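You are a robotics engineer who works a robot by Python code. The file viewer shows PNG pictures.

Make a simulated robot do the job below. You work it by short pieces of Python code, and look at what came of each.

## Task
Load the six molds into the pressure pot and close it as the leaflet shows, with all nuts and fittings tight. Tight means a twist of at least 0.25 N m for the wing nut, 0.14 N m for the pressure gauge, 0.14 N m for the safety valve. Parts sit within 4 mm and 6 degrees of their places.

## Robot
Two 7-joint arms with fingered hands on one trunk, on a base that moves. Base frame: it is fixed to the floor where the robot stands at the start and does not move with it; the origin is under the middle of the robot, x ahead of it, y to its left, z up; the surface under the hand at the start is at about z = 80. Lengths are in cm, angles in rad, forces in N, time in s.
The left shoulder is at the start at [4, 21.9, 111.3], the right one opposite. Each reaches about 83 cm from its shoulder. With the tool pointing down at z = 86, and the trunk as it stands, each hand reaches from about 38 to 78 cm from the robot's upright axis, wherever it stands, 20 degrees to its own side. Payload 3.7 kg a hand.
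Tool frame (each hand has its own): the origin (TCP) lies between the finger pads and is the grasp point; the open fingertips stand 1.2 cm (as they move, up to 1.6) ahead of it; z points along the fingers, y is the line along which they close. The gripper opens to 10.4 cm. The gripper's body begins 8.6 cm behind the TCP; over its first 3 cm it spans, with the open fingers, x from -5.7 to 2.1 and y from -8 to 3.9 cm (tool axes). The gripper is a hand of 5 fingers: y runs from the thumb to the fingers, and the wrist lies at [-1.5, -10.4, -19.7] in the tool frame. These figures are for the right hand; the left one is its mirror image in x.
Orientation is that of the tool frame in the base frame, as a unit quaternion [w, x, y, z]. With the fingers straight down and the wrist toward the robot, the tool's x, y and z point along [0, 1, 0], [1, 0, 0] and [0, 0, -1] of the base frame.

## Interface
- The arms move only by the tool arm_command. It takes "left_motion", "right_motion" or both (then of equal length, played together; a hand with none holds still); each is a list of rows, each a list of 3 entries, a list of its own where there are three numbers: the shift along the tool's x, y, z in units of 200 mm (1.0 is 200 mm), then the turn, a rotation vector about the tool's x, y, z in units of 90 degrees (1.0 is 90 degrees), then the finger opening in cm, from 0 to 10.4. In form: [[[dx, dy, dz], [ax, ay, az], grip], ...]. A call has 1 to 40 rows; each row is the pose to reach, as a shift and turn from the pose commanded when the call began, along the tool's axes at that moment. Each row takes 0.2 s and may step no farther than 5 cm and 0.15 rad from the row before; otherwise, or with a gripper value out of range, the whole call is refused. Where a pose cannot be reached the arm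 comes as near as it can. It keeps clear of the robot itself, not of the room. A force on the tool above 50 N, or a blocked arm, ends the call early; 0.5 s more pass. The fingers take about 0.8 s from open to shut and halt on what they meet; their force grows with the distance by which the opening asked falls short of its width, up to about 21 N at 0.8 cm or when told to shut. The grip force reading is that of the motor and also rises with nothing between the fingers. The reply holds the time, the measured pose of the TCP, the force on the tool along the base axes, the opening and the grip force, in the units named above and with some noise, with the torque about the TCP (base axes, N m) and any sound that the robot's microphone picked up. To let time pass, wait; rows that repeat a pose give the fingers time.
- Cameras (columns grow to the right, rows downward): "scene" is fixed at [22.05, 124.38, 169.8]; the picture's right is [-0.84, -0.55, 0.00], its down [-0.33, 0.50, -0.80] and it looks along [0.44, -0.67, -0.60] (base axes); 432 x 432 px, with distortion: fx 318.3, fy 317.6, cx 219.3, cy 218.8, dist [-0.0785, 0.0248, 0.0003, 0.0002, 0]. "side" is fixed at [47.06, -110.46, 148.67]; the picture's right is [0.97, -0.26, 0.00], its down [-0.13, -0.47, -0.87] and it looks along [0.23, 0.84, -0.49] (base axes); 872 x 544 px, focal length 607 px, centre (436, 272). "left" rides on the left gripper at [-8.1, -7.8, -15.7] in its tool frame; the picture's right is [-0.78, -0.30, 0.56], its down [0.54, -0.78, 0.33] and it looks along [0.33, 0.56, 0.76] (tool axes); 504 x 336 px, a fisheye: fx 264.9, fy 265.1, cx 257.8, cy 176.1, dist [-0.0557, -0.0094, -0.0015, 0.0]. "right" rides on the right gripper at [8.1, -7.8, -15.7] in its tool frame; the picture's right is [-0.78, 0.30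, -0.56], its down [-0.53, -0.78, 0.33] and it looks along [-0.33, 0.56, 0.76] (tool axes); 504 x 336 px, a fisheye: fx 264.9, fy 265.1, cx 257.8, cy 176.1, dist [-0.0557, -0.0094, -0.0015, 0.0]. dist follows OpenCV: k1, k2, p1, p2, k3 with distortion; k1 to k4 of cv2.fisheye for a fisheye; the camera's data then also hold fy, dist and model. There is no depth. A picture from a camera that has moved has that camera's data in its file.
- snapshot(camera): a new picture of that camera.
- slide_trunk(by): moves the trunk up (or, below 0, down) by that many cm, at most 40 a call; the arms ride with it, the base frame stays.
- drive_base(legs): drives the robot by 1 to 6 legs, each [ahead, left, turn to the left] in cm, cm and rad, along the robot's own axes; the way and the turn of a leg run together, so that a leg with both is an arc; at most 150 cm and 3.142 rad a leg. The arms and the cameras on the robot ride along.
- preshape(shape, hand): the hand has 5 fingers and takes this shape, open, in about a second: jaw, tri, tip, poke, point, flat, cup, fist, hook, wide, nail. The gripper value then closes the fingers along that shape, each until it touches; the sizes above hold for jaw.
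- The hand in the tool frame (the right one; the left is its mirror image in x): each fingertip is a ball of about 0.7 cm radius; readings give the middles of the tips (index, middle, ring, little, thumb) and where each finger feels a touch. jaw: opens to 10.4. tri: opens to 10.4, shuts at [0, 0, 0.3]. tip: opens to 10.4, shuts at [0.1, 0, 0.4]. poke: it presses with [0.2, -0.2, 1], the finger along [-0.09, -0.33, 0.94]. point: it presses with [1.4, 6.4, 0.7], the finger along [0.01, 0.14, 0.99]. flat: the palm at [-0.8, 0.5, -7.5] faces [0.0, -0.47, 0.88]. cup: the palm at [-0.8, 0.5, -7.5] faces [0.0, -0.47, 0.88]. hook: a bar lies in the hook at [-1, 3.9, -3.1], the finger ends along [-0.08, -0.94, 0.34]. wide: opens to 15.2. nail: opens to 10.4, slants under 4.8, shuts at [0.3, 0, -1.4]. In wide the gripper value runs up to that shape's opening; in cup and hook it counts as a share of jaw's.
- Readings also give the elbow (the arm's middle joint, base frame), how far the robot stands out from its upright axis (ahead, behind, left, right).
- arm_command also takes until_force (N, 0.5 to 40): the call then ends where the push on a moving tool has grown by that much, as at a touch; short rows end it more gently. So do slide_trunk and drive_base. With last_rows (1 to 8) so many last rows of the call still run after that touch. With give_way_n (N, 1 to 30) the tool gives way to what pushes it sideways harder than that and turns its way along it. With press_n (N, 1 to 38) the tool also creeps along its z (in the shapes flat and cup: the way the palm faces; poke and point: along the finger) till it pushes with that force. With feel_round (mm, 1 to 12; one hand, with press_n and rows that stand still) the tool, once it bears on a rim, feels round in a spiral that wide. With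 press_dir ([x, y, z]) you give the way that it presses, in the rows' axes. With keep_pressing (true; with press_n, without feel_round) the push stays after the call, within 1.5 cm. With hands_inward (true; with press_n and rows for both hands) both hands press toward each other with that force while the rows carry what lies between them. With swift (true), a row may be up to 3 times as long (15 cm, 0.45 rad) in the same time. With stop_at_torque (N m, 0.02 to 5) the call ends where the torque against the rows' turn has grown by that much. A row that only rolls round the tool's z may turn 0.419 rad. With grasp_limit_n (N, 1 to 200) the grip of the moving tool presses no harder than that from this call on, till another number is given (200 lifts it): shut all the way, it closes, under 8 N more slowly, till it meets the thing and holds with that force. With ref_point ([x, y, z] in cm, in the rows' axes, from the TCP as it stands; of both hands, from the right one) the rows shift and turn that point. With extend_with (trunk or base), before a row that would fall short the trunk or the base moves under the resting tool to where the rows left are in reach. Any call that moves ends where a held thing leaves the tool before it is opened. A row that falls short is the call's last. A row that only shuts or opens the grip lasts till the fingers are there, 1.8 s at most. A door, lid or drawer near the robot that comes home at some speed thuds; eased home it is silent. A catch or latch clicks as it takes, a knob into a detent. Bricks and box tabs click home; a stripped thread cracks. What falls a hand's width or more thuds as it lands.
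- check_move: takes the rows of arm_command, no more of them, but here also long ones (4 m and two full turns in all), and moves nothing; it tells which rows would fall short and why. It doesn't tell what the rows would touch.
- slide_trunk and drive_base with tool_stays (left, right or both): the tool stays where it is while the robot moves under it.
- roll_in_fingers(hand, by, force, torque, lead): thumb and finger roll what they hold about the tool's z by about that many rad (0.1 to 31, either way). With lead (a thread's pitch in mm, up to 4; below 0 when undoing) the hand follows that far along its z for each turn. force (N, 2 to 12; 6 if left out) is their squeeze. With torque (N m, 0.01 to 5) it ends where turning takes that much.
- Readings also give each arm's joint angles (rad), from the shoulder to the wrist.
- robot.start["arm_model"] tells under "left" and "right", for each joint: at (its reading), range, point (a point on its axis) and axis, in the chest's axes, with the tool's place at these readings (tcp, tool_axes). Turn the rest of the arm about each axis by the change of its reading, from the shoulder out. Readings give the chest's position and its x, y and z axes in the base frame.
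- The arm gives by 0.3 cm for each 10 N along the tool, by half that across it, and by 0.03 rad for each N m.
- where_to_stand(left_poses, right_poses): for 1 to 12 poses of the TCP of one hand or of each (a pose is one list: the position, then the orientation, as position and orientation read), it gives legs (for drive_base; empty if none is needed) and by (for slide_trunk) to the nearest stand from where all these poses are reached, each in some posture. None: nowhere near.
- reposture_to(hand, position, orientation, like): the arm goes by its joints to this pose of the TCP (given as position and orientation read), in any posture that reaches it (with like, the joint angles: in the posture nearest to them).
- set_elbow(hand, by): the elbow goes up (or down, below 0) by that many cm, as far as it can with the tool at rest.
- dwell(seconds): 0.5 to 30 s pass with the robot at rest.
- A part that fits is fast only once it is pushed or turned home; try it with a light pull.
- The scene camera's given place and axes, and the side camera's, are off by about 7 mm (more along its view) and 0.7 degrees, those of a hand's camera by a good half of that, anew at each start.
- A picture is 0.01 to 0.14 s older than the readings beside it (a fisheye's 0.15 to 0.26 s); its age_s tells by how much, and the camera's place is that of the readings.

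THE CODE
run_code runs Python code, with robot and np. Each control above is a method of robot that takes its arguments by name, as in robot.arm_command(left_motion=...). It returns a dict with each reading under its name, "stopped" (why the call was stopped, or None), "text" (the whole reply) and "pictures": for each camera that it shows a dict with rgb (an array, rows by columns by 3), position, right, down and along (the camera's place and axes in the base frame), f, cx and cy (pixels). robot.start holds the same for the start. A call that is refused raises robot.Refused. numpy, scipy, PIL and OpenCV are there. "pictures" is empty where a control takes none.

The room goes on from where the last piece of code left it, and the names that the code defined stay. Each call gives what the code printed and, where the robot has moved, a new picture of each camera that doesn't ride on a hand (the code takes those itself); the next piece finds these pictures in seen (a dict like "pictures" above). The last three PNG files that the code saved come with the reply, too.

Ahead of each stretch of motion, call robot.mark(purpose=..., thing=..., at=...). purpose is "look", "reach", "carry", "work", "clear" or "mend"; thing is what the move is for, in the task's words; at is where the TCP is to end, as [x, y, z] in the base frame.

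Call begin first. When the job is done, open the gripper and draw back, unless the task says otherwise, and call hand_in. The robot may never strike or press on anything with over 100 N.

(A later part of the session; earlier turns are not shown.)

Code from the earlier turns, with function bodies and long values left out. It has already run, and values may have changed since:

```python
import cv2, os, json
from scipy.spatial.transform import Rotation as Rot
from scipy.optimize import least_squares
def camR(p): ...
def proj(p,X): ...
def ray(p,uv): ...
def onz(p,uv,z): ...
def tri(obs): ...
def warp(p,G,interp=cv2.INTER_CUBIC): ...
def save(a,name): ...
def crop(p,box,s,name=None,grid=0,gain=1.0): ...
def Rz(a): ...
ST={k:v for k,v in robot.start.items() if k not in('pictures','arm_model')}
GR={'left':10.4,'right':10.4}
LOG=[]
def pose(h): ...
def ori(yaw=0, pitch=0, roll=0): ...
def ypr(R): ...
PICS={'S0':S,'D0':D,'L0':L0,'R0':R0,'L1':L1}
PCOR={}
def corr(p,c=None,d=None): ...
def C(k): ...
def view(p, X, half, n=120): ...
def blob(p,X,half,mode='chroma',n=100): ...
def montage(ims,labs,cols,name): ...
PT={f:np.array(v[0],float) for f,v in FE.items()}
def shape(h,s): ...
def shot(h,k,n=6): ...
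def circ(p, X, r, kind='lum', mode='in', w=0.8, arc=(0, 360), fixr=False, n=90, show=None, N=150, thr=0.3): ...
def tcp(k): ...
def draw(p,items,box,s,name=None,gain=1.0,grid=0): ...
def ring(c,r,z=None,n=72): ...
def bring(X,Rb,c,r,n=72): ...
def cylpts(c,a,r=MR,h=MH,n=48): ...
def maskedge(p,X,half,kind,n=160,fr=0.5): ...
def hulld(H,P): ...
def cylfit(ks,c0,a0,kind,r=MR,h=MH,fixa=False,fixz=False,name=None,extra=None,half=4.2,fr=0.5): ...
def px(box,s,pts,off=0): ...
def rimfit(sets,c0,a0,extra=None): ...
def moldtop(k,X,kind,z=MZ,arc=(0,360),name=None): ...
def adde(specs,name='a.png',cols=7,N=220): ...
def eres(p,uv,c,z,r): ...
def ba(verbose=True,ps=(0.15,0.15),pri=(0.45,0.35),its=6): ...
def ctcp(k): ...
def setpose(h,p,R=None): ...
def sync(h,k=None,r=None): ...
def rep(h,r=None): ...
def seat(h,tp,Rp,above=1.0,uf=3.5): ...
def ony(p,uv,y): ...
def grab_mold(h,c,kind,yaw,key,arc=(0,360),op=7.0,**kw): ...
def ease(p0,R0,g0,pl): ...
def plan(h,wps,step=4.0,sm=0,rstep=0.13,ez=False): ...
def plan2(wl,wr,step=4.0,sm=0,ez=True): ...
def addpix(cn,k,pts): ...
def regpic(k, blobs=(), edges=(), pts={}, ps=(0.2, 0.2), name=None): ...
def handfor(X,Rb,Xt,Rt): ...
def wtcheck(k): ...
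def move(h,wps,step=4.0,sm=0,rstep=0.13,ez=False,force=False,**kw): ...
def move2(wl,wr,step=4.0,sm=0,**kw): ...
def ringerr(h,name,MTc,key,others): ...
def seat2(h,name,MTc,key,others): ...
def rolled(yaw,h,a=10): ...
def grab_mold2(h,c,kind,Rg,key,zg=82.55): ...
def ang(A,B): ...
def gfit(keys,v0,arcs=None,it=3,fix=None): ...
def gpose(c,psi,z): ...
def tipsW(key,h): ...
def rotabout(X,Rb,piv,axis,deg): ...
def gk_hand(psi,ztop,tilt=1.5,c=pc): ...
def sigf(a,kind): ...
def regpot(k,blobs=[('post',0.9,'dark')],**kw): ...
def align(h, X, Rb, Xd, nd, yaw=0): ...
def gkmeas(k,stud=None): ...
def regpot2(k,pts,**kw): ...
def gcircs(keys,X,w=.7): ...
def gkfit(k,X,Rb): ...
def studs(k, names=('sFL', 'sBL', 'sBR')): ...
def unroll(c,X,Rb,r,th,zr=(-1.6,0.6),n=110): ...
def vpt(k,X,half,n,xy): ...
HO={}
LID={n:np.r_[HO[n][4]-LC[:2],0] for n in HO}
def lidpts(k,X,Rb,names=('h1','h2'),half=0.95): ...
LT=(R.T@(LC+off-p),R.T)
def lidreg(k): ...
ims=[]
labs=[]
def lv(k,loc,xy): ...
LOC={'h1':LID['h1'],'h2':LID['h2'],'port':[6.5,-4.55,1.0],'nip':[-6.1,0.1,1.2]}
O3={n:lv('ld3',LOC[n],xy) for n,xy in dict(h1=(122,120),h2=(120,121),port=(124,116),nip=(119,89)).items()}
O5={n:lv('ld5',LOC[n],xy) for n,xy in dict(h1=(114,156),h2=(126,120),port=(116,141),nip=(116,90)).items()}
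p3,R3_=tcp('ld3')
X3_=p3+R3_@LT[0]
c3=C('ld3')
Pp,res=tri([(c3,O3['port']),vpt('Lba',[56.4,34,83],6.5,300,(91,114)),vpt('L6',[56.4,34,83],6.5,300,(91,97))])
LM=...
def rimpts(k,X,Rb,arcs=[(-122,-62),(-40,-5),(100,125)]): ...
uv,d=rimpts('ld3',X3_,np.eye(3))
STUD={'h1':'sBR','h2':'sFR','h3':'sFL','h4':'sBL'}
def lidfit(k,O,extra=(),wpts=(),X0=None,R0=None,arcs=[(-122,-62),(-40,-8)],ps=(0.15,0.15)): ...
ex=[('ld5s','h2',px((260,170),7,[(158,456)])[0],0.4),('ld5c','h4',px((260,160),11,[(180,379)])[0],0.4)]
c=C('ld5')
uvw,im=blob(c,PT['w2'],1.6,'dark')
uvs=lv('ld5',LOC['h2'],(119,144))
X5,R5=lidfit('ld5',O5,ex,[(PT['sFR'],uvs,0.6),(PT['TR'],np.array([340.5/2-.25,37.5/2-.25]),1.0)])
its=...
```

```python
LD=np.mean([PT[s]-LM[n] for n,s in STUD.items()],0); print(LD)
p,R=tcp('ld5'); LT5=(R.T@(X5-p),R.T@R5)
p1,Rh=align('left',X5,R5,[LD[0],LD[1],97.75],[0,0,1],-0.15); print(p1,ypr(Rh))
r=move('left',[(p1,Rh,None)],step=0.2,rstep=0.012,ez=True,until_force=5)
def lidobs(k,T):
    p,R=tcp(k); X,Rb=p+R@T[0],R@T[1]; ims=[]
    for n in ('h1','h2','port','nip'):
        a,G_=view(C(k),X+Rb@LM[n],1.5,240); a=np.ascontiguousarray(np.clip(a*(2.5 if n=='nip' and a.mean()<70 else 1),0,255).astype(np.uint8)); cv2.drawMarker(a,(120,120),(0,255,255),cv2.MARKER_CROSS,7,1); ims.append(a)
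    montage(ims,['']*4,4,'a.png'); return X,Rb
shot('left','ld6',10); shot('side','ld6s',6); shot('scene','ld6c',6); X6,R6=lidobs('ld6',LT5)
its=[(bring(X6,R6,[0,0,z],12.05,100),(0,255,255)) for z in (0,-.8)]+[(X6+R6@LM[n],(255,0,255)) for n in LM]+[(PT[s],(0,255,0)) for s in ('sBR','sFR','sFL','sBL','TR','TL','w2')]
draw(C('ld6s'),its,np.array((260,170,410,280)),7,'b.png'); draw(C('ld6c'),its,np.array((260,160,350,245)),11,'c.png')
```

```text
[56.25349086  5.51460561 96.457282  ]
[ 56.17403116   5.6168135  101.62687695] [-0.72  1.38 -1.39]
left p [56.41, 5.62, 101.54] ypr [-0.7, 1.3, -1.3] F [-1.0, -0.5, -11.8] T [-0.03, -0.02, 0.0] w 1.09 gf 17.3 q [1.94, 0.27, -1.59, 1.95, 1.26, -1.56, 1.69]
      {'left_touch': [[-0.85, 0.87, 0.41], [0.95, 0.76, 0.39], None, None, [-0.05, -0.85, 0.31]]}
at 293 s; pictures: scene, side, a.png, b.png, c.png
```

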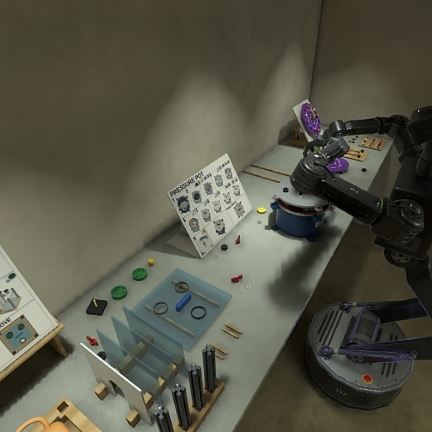

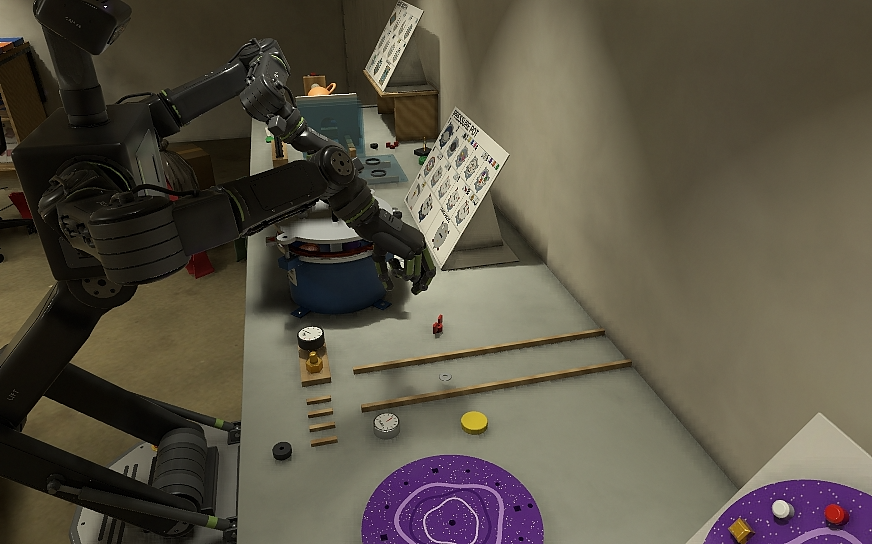

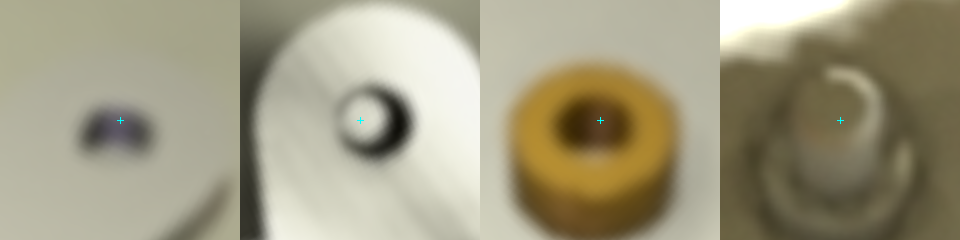

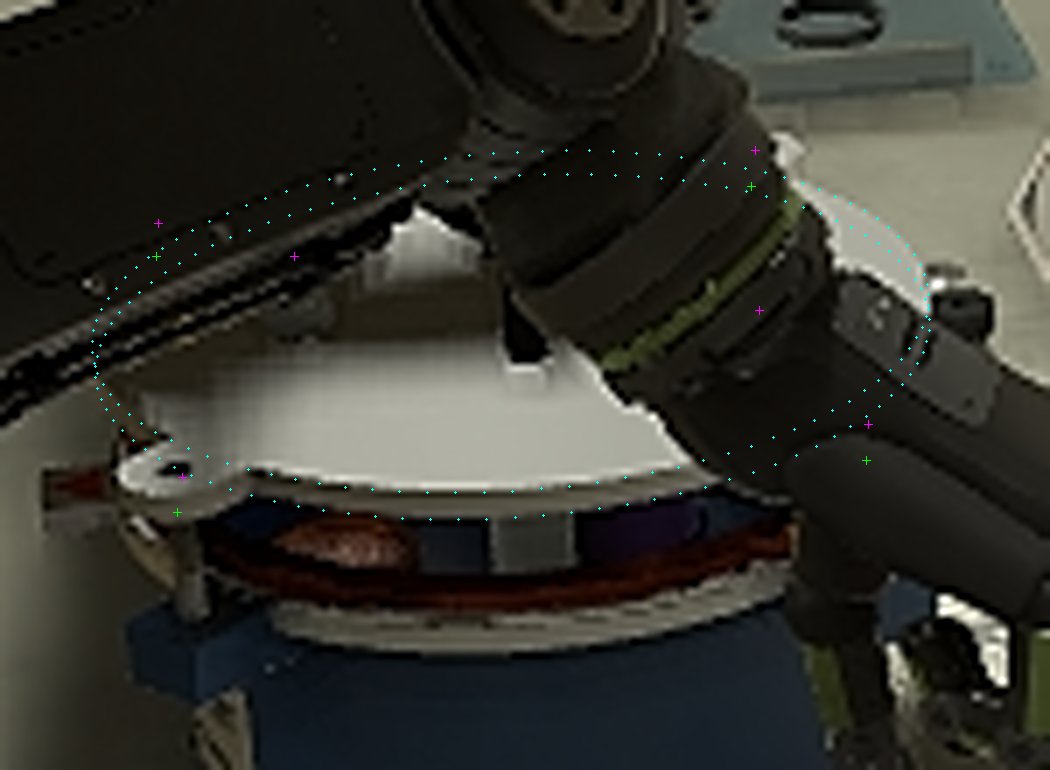

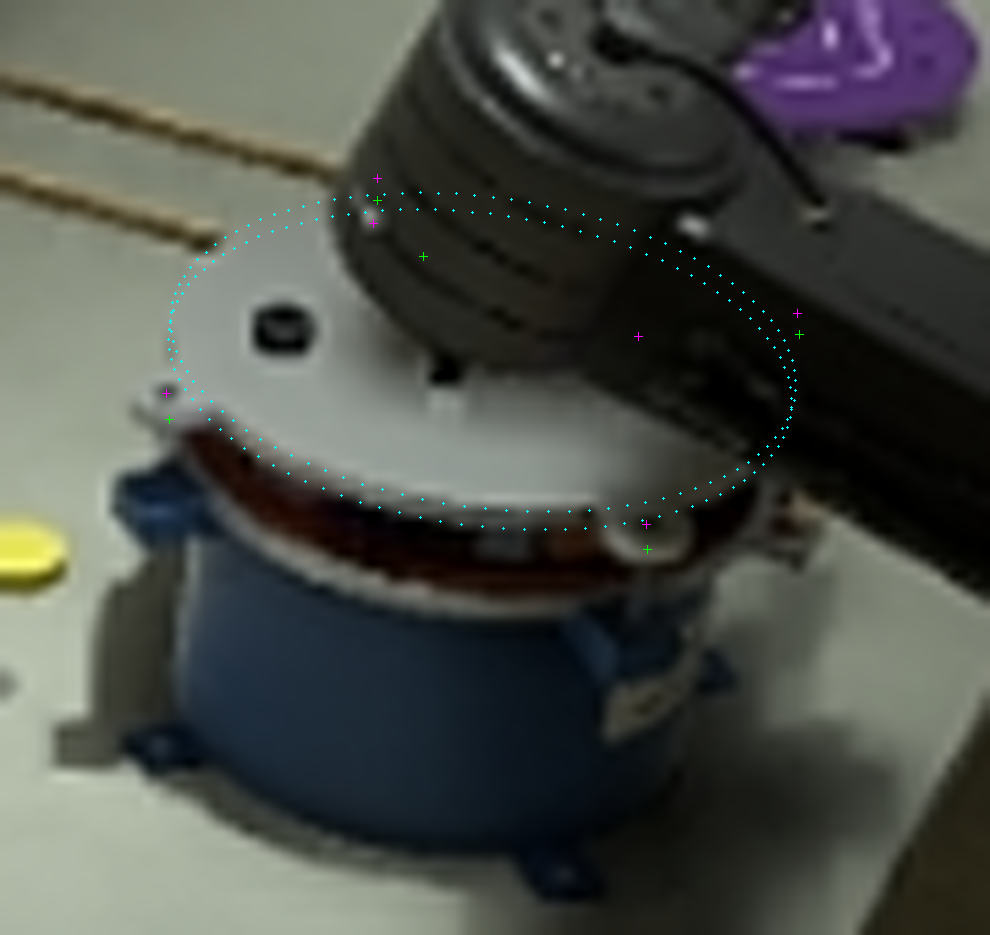

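```python
def lo(k,X,Rb,picks): return {n:vpt(k,X+Rb@LM[n.rstrip('s')],1.5,240,xy)[1] for n,xy in picks.items()}
O6=lo('ld6',X6,R6,dict(h1=(116,134),h2=(134,122),port=(115,125),nip=(117,108),h2s=(118,120))); uvs=O6.pop('h2s')
c=C('ld6'); uvw,im=blob(c,PT['w2'],1.6,'dark'); print('stud seen',onz(c,uvs,96.5))
ex=[('ld6s','h2',px((260,170),7,[(174,468)])[0],0.4),('ld6c','h4',px((260,160),11,[(168,391)])[0],0.4)]
X6,R6=lidfit('ld6',O6,ex,[(PT['sFR'],uvs,0.5),(PT['w2'],uvw,0.5)],X6,R6)
```

```text
stud seen [46.33861309 -3.30742861 96.5       ]
lid [56.31  5.69 97.72] zyx [-0.37  0.58  1.04] pcor [-0.05  0.03 -0.15  0.03 -0.06  0.01] [0.7, 0.3, 0.6, 0.0, 0.4, 0.5, 0.5, 0.3, 0.1]
  h1 [-0.09  0.11  0.24]
  h2 [0.03 0.28 0.33]
  h3 [0.12 0.25 0.67]
  h4 [0.13 0.13 0.63]
at 293 s; pictures: none, as the robot has not moved
```

```python
p,R=pose('left'); LT6=(R.T@(X6-p),R.T@R6)
Rh=Rz(0.35)@R; d=np.array([-0.06,-0.19,0])
r=move('left',[(p+d,Rh,None),(p+d,Rh,None),(p+d+[0,0,-3.4],Rh,None,0.2)],until_force=5)
shot('left','ld7',8); shot('side','ld7s',6); shot('scene','ld7c',6); X7,R7=lidobs('ld7',LT6); print(X7)
its=[(bring(X7,R7,[0,0,z],12.05,100),(0,255,255)) for z in (0,-.8)]+[(X7+R7@LM[n],(255,0,255)) for n in LM]+[(PT[s],(0,255,0)) for s in ('sBR','sFR','sFL','sBL','TR','TL','w2')]
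draw(C('ld7s'),its,np.array((260,170,410,280)),7,'b.png'); draw(C('ld7c'),its,np.array((260,160,350,245)),11,'c.png')
```

```text
left p [56.15, 5.58, 99.04] ypr [-0.8, 1.2, -1.2] F [-1.0, 0.6, -8.5] T [0.02, 0.01, 0.0] w 1.1 gf 17.4 q [1.91, 0.26, -1.64, 1.98, 1.21, -1.54, 1.74]
     stopped in row 19 (left hand): the force on the tool changed by as much as was asked; the commanded pose now lies on the row's line, as far along as the tool go {'left_touch': [[-0.7, 0.68, 0.26], [0.85, 0.69, 0.36], None, None, [-0.01, -0.88, 0.28]]}
[55.96376602  5.66946314 95.20871067]
at 297 s; pictures: scene, side, a.png, b.png, c.png
```

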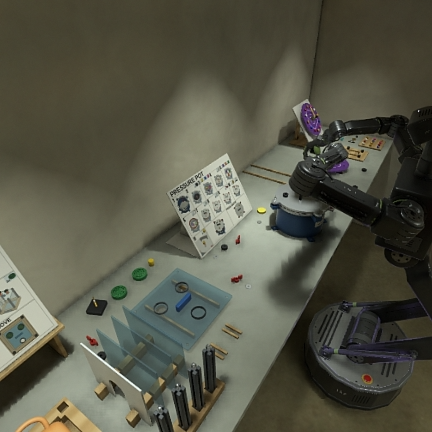

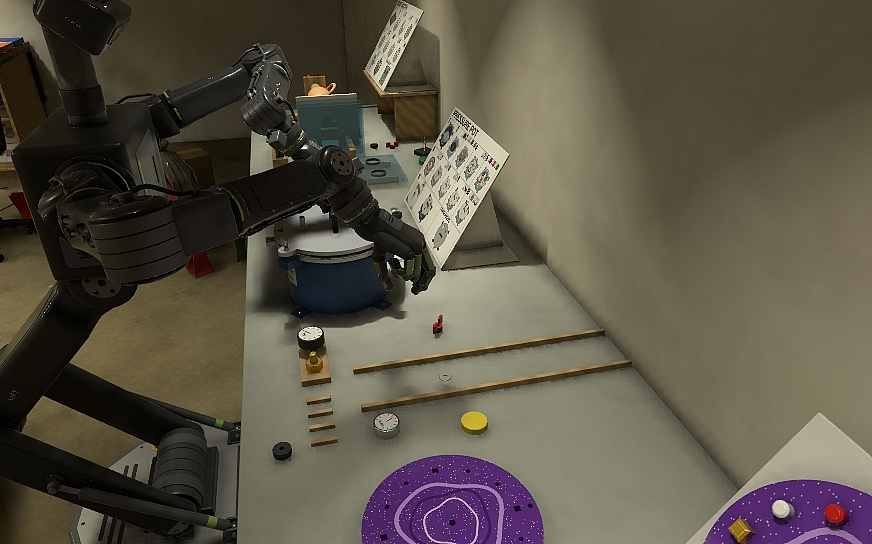

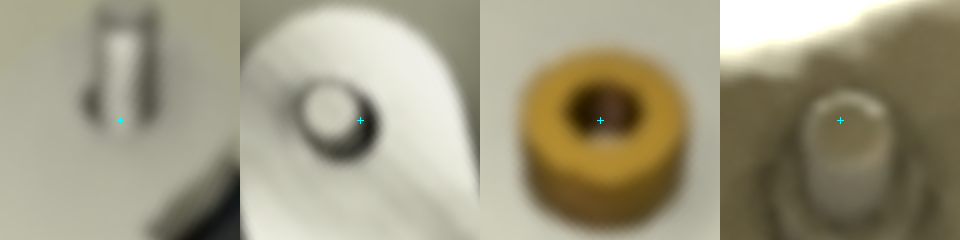

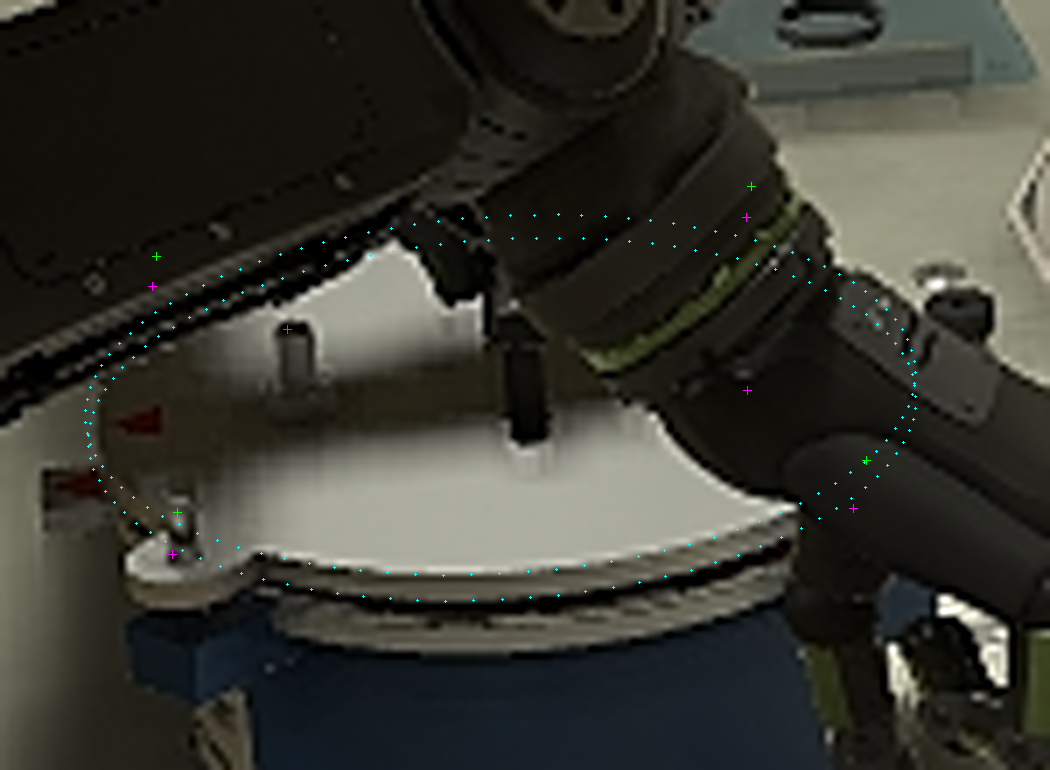

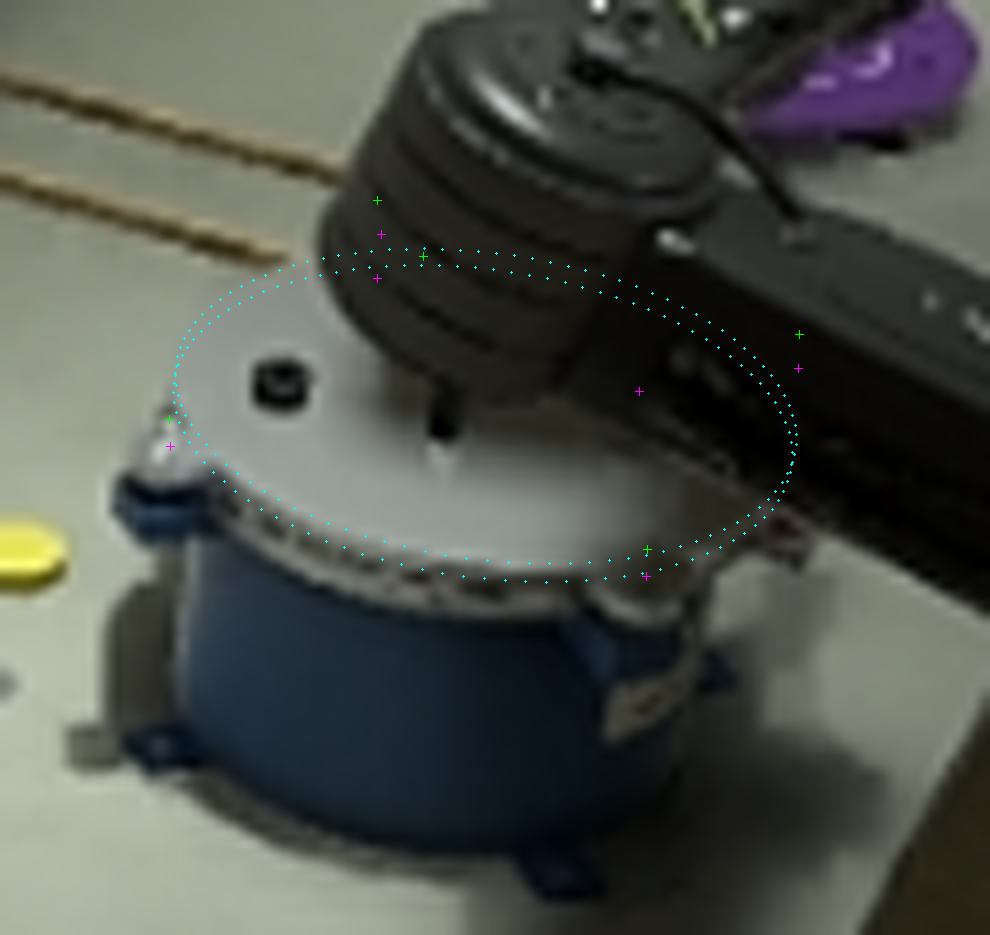

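```python
p,R=pose('left')
r=move('left',[(p+[0,0,-1.0],None,None)],step=0.15,until_force=11)
shot('left','ld8',8); shot('side','ld8s',6); shot('scene','ld8c',6)
X8=np.array([LD[0],LD[1],94.95]); R8=np.eye(3)
its=[(bring(X8,R8,[0,0,z],12.05,100),(0,255,255)) for z in (0,-.8)]+[(X8+R8@LM[n],(255,0,255)) for n in LM]+[(PT[s],(0,255,0)) for s in ('sBR','sFR','sFL','sBL','TR','TL','w2')]
draw(C('ld8'),its,np.array((150,0,480,336)),3,'a.png'); draw(C('ld8s'),its,np.array((260,170,410,280)),7,'b.png'); draw(C('ld8c'),its,np.array((260,160,350,245)),11,'c.png')
```

```text
left p [56.13, 5.54, 99.02] ypr [-0.6, 1.3, -1.2] F [0.9, 2.3, -7.6] T [-0.02, 0.04, 0.02] w 1.17 gf 17.9 q [1.91, 0.26, -1.64, 1.98, 1.21, -1.54, 1.74]
     stopped in row 5 (left hand): the force on the tool changed by as much as was asked; the commanded pose now lies on the row's line, as far along as the tool got {'left_touch': [[-0.79, 0.7, 0.37], [0.85, 0.88, 0.44], None, None, [0.02, -0.91, 0.27]]}
at 299 s; pictures: scene, side, a.png, b.png, c.png
```

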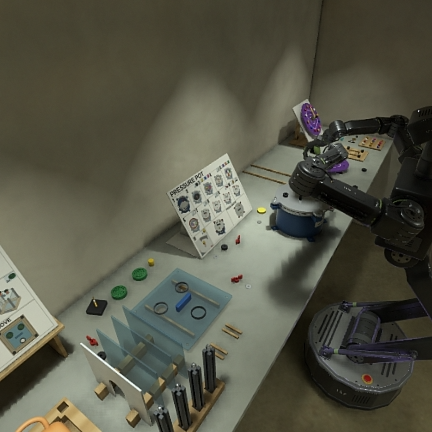

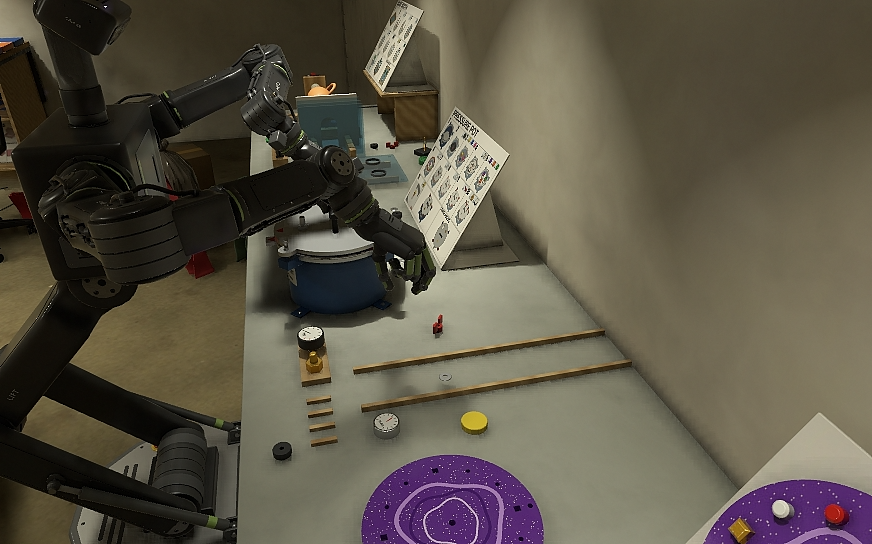

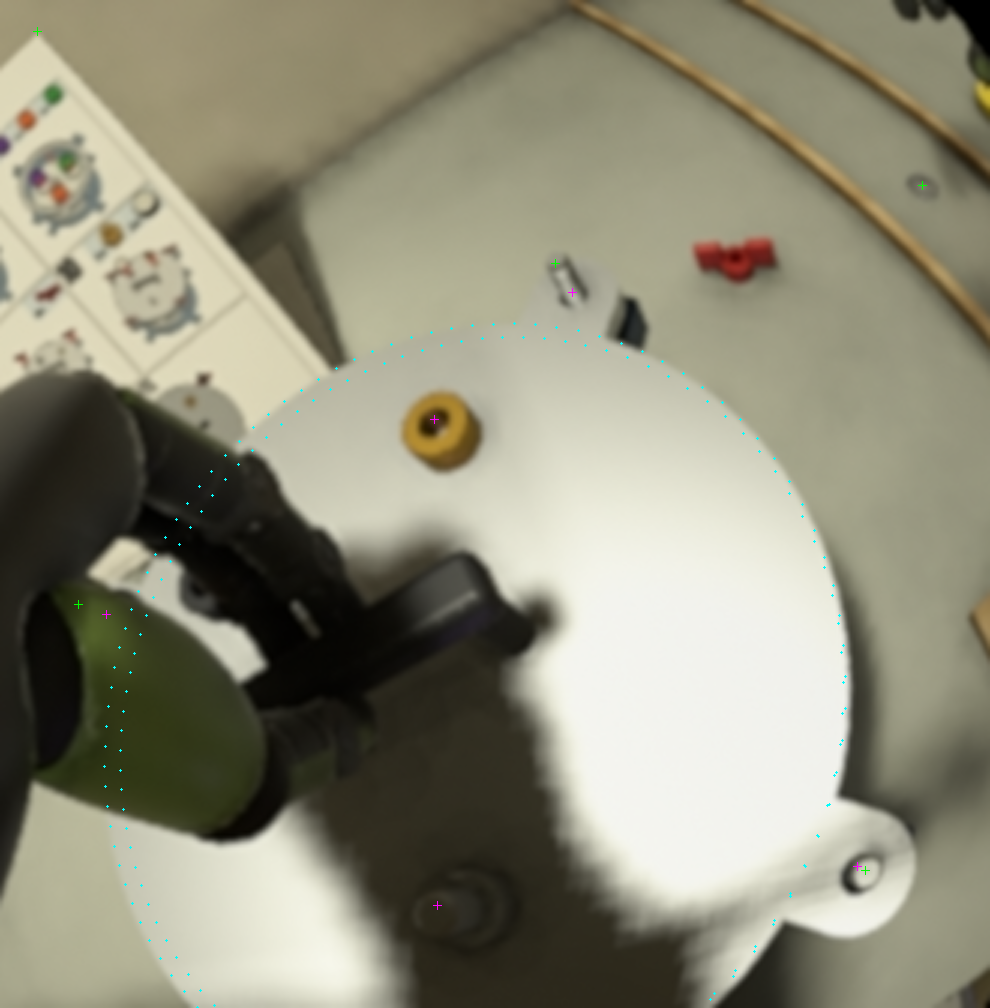

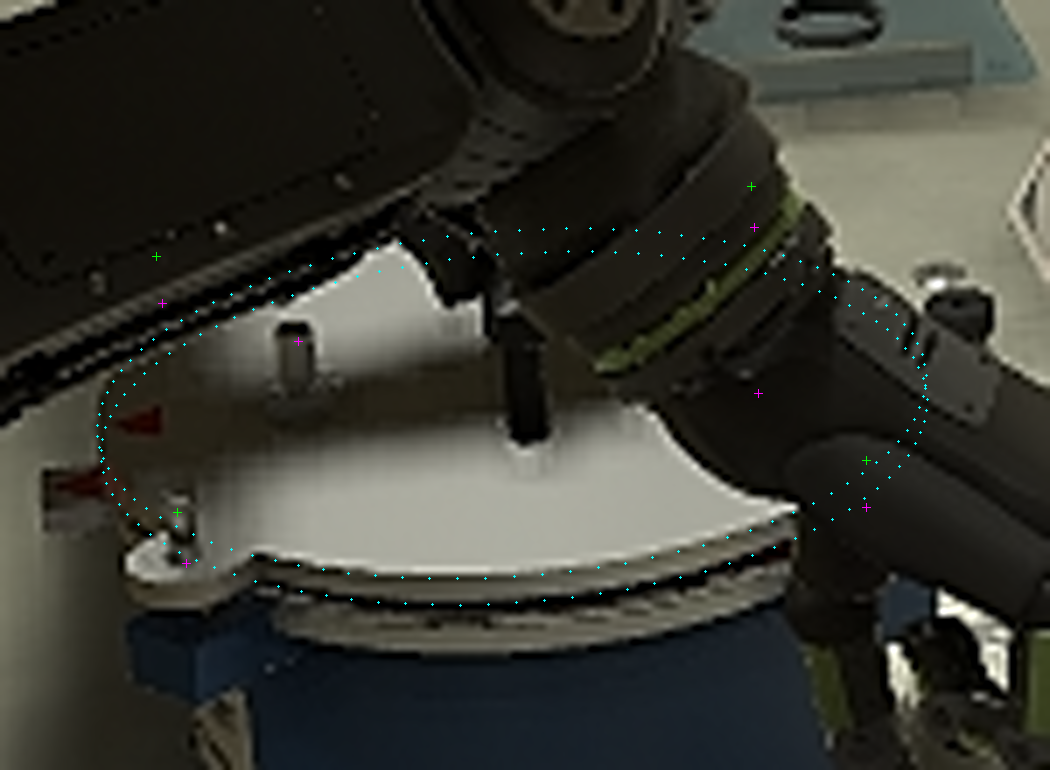

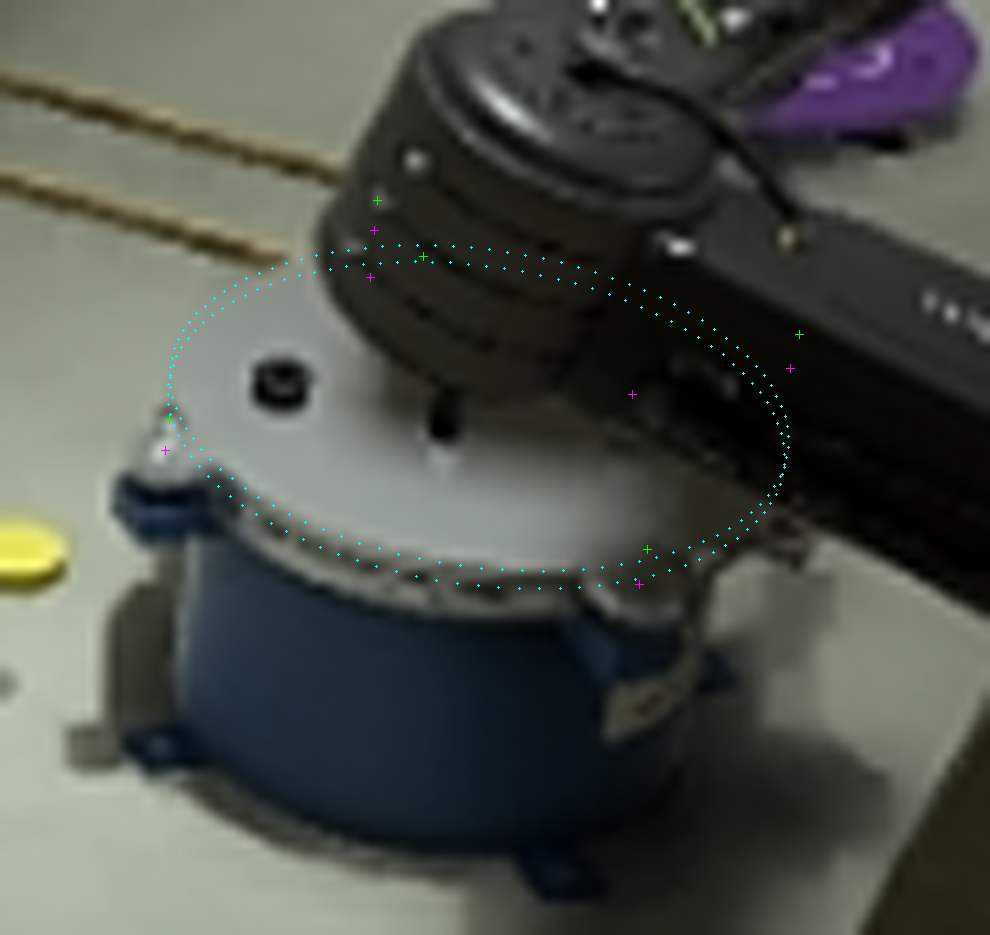

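```python
p,R=pose('left')
robot.mark(purpose='work',thing='lid',at=[float(p[0]),float(p[1]),float(p[2]-0.45)])
r=move('left',[(p+[0.05,0.05,-0.45],None,None)],step=0.15,ez=True)
shot('left','ld8',8); shot('side','ld8s',6); shot('scene','ld8c',6)
draw(C('ld8s'),its,np.array((260,170,410,280)),7,'b.png'); draw(C('ld8c'),its,np.array((260,160,350,245)),11,'c.png')
```

```text
left p [56.21, 5.61, 98.99] ypr [-0.7, 1.6, -1.4] F [-1.7, -1.0, 2.4] T [-0.04, 0.04, 0.0] w 1.18 gf 17.6 q [1.9, 0.26, -1.64, 1.98, 1.2, -1.54, 1.74]
      {'left_touch': [[-0.94, 0.72, 0.33], [0.85, 0.7, 0.3], None, None, [0.01, -0.89, 0.31]]}
at 300 s; pictures: scene, side, b.png, c.png
```

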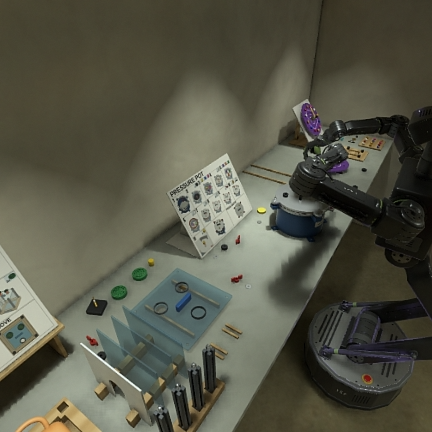

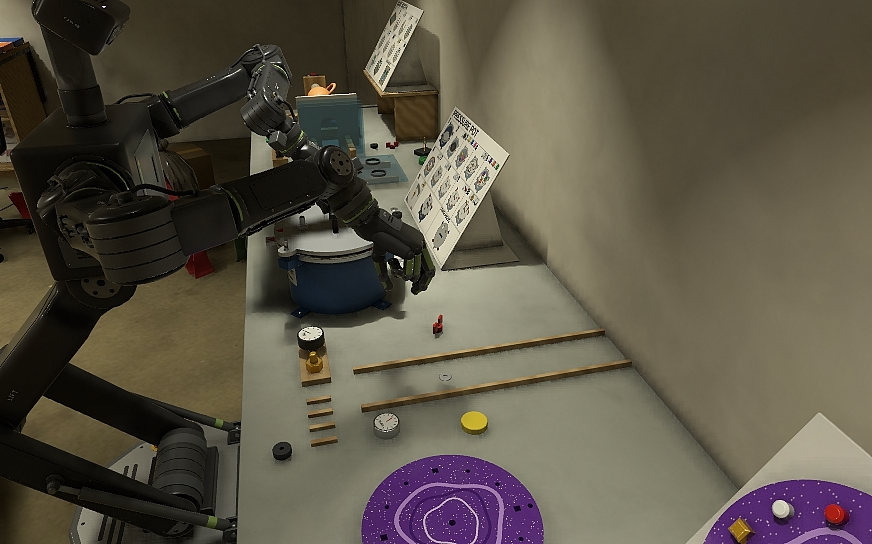

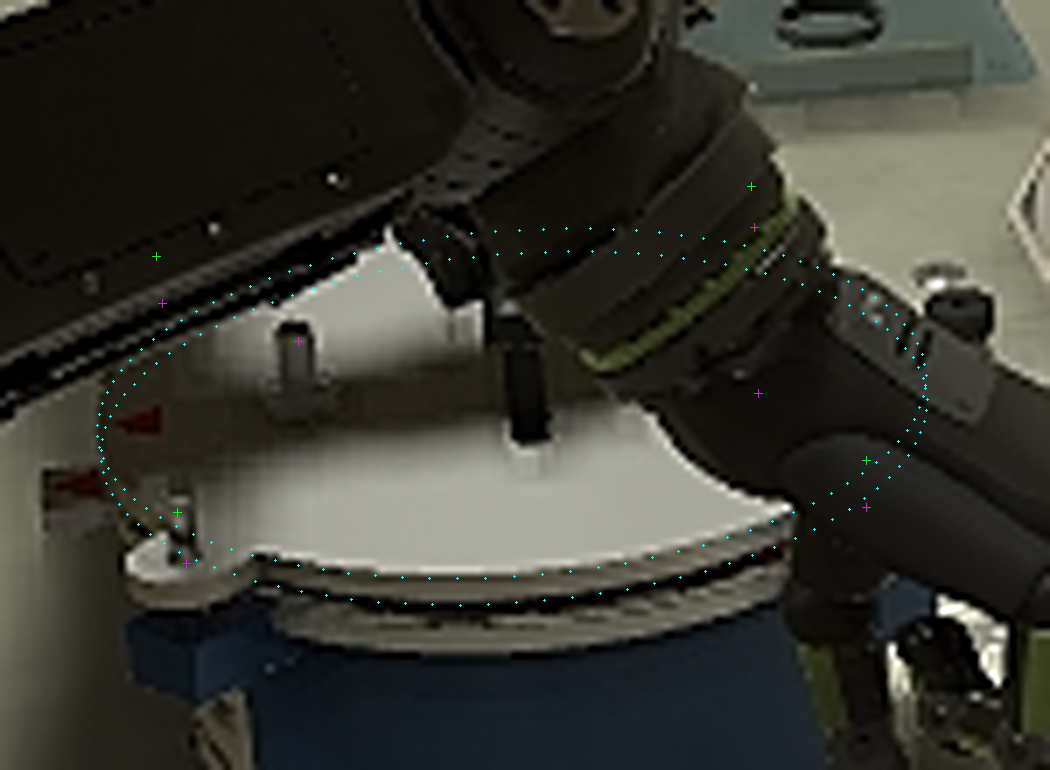

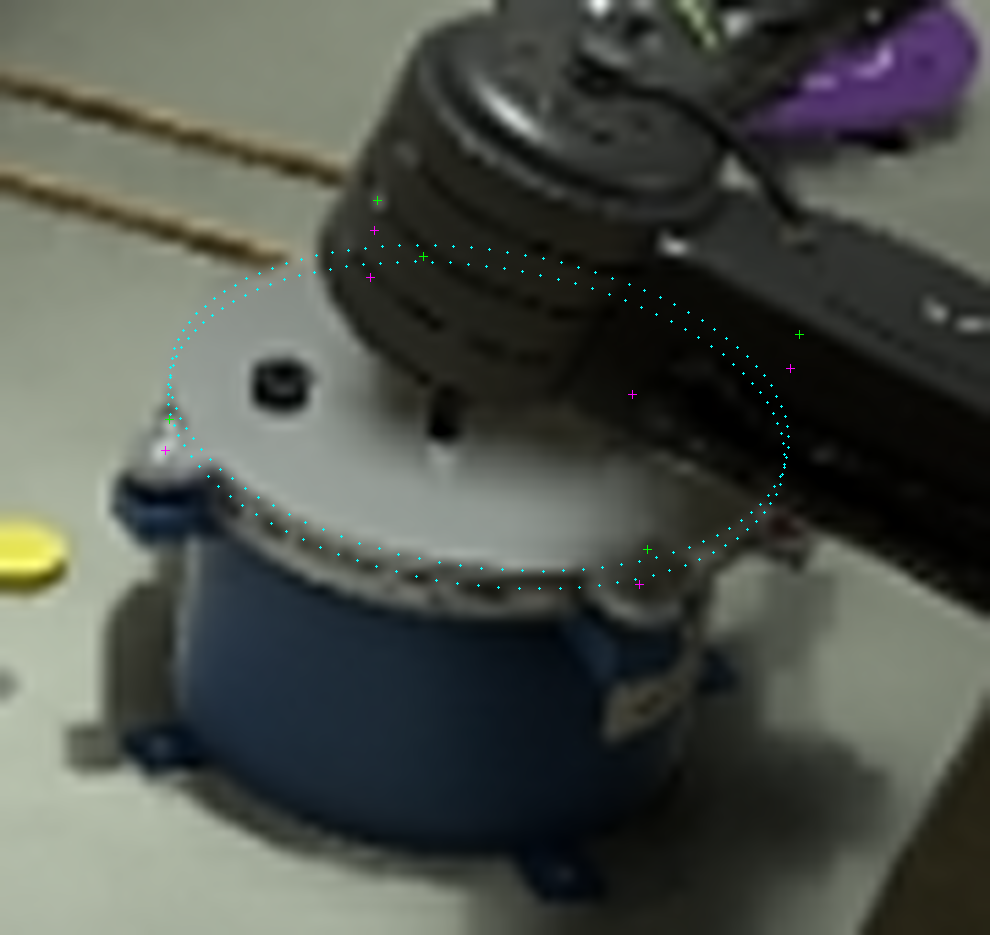

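```python
p,R=pose('left')
robot.mark(purpose='clear',thing='lid',at=[56.5,12.0,106.0])
r=move('left',[(p+[0,0,0.08],None,2.0),(None,None,3.2),(p+[0,0,3],None,3.6),([56.5,12,106],ori(0),3.6)],step=3,ez=True)
shot('left','lt0',8)
X8=np.array([LD[0],LD[1],95.0])
its=[(bring(X8,R8,[0,0,z],12.05,100),(0,255,255)) for z in (0,)]+[(X8+R8@LM[n],(255,0,255)) for n in LM]+[(PT[s],(0,255,0)) for s in ('sBR','sFR','sFL','sBL','TR','TL','w2','w1')]
draw(C('lt0'),its,np.array((170,30,480,336)),3,'a.png')
```

```text
left p [56.52, 12.0, 105.64] ypr [0.1, -0.1, 0.1] F [0.3, -0.2, -0.3] T [-0.01, -0.04, 0.02] w 3.66 gf 0.0 q [2.0, 0.45, -1.53, 2.0, 1.37, -1.6, 1.55]
at 304 s; pictures: scene, side, a.png
```

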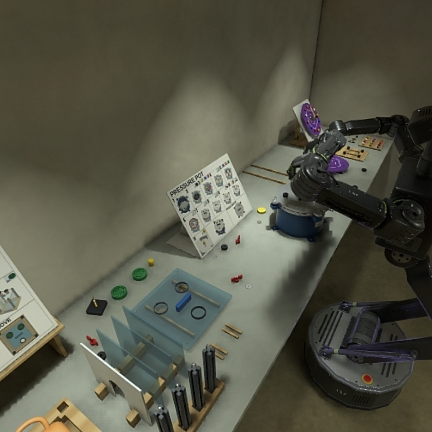

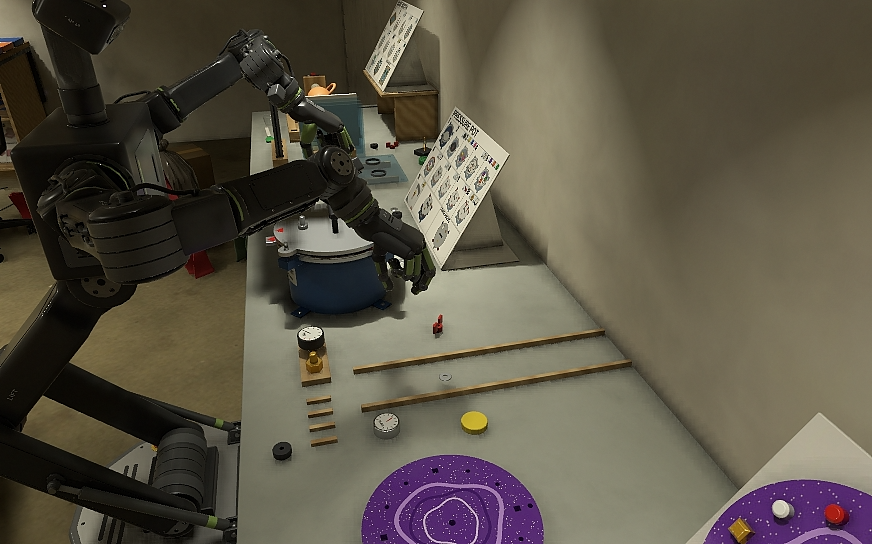

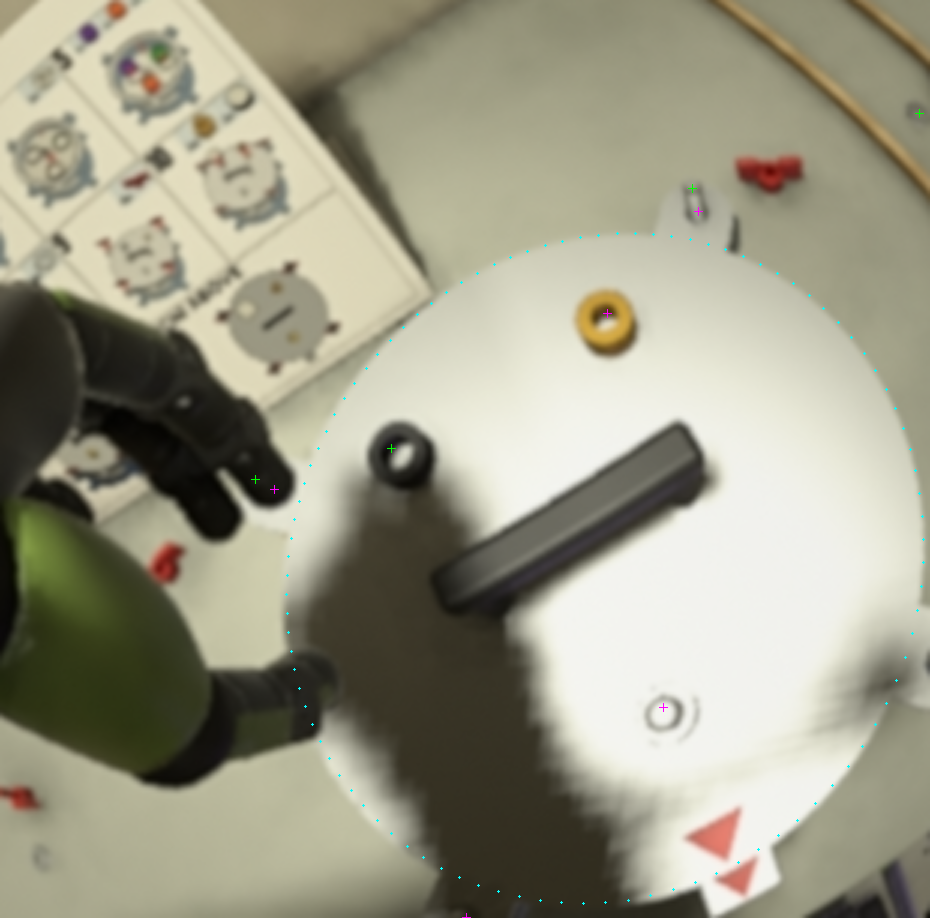

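```python
robot.mark(purpose='reach',thing='washer',at=[70.1,-29.6,79.6])
shape('right','nail'); shape('left','nail')
print(ST['right_fingertips'],ST['left_fingertips'],GR,ST['right_grip_width'])
print(LOG[-1]['text'][-900:])
ims=[];labs=[]
for n,X,ks in [('w1',PT['w1'],['ld1','ld2','ld4']),('w2',PT['w2'],['rw0','gk0']),('w3',[57.3,51.2,80],['ld0','ld1','ld3']),('w4',[76.1,44.4,80],['ld0','L2'])]:
    for k in ks:
        c=C(k)
        try:
            uv,im=blob(c,[X[0],X[1],80.0],2.0,'diff',n=160); print(n,k,np.round(onz(c,uv,80.0),2)); ims.append(im); labs.append(n+k)
        except Exception as e_: print(n,k,e_)
montage(ims,labs,6,'a.png')
```

```text
nail 10.15 [[0.04, 5.71, 0.34], [-0.92, -0.5, -4.36], [-2.57, -0.71, -5.56], [-3.64, -0.9, -6.16], [0.03, -5.86, 0.26]]
nail 9.54 [[-0.14, 5.4, 0.34], [0.98, -0.35, -4.55], [2.46, -0.67, -5.55], [3.55, -0.75, -6.21], [-0.04, -5.82, 0.2]]
[[-0.04, 5.59, 0.35], [-0.89, -0.34, -4.72], [-2.57, -0.71, -5.56], [-3.64, -0.9, -6.16], [0.03, -5.86, 0.26]] [[-0.14, 5.4, 0.34], [0.98, -0.35, -4.55], [2.46, -0.67, -5.55], [3.55, -0.75, -6.21], [-0.04, -5.82, 0.2]] {'left': 10.4, 'right': 10.4} 9.61
98, -0.35, -4.55], [2.46, -0.67, -5.55], [3.55, -0.75, -6.21], [-0.04, -5.82, 0.2]]
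left_joint angles: [2.004, 0.452, -1.534, 1.997, 1.372, -1.604, 1.548]
left_elbow: [44.06, 42.84, 123.38]
right_position: [64.0, -25.32, 97.2]
right_orientation: [0.001, 0.82, 0.573, 0.001]
right_contact_force: [-0.2, -0.1, 0.1]
right_wrist_torque: [0.0, -0.04, 0.01]
right_grip_width: 9.61
right_gripper_force: 0.2
right_shape: nail
right_fingertips: [[-0.04, 5.59, 0.35], [-0.89, -0.34, -4.72], [-2.57, -0.71, -5.56], [-3.64, -0.9, -6.16], [0.03, -5.86, 0.26]]
right_joint angles: [2.082, 1.134, -2.002, 1.922, -1.96, 1.253, -1.955]
right_elbow: [30.14, -40.74, 117.76]
trunk travel left (down, up): [-34.6, 12.5]
robot x, y, heading: [12.93, 9.32, -0.01]
stands out: [57.5, 37.5, 39.6, 57.4]
chest position: [13.32, 9.0, 110.95]
chest axes: [[1.0, -0.0082, -0.0017], [0.0082, 1.0, 0.0013], [0.0017, -0.0013, 1.0]]
w1 ld1 [72.11 14.37 80.  ]
w1 ld2 [71.96 14.47 80.  ]
w1 ld4 [72.18 14.46 80.  ]
w2 rw0 [ 69.64 -31.69  80.  ]
w2 gk0 [ 72.09 -29.04  80.  ]
w3 ld0 [56.67 51.04 80.  ]
w3 ld1 [58.26 49.57 80.  ]
w3 ld3 [58.91 53.71 80.  ]
w4 ld0 [77.5  44.53 80.  ]
w4 L2 [77.3  44.76 80.  ]
at 306 s; pictures: scene, side, a.png
```

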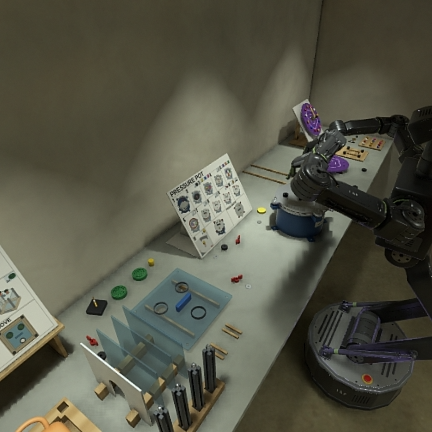

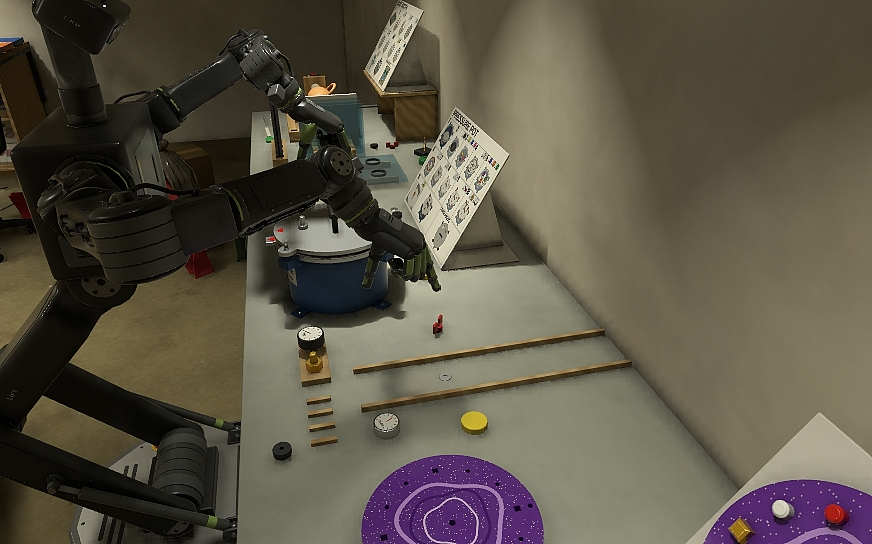

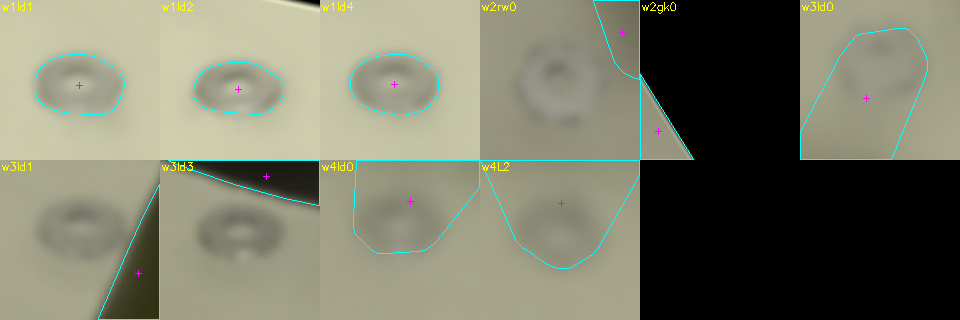

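```python
wl=[([57,25,105],ori(15),7),([57,42,99],ori(35),4.5),([57.3,50,89],ori(45),3.2),([57.4,51.2,82.5],ori(45),3.0)]
wr=[([67.5,-28,91],ori(-20),5),([70.1,-29.6,82.5],ori(-20),3.0)]
r=move2(wl,wr,step=4,sm=2)
shot('left','wl1',8); shot('right','wr1',8)
print(ST['right_fingertips'],ST['left_fingertips'])
def stretch(a,lo=1,hi=99.5):
    l,h=np.percentile(a,lo),np.percentile(a,hi); return np.ascontiguousarray(np.clip((a-l)/(h-l)*255,0,255).astype(np.uint8))
def top(k,X,half,n=400,grid=0.5,st=True,items=()):
    # view on the horizontal plane at X: up = +x, left = +y
    c=C(k); xs=np.linspace(half,-half,n); G=np.stack(list(np.meshgrid(X[0]+xs,X[1]+xs,indexing='ij'))+[np.full((n,n),X[2])],-1)
    a=warp(c,G); a=stretch(a) if st else np.ascontiguousarray(np.clip(a,0,255).astype(np.uint8))
    for P,col in items:
        for q in onz(c,proj(c,np.array(P,float).reshape(-1,3)),X[2]).reshape(-1,3):
            i,j=((half-(q[:2]-X[:2]))/(2*half)*(n-1)+.5).astype(int); cv2.circle(a,(int(j),int(i)),1,col,-1)
    return a
def toppt(X,half,n,xy): return np.array([X[0]+half-xy[1]*2*half/(n-1),X[1]+half-xy[0]*2*half/(n-1),X[2]])
W2=np.array([70.1,-29.6,80.1]); W3=np.array([57.4,51.2,80.1])
save(np.concatenate([top('wl1',W3,1.6,items=[(ring(W3,1.0,n=24),(0,255,255))]),top('wr1',W2,1.6,items=[(ring(W2,1.0,n=24),(0,255,255))])],1),'a.png')
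save(np.concatenate([crop(PICS['wl1'],(170,130,350,300),3,None,gain=1.3),crop(PICS['wr1'],(150,130,330,300),3,None,gain=1.3)],1),'b.png')
```

```text
left p [57.38, 51.25, 82.15] ypr [44.8, -0.2, -0.1] F [0.2, 0.6, -0.1] T [-0.01, -0.01, 0.01] w 3.07 gf 0.0 q [1.59, 1.36, -1.92, 2.04, 0.76, -1.29, 1.68]
right p [70.13, -29.46, 82.53] ypr [-20.0, 0.2, -0.1] F [0.1, -0.1, 0.4] T [0.01, -0.02, 0.01] w 2.99 gf 0.0 q [1.74, 1.01, -2.09, 1.58, -2.14, 0.85, -1.92]
[[0.19, 2.18, -1.43], [-0.89, -0.34, -4.72], [-2.48, -0.65, -5.5], [-3.64, -0.87, -6.11], [0.32, -2.3, -1.49]] [[-0.21, 2.29, -1.39], [0.94, -0.38, -4.71], [2.48, -0.68, -5.49], [3.66, -0.87, -6.22], [-0.19, -2.27, -1.52]]
at 313 s; pictures: scene, side, a.png, b.png
```

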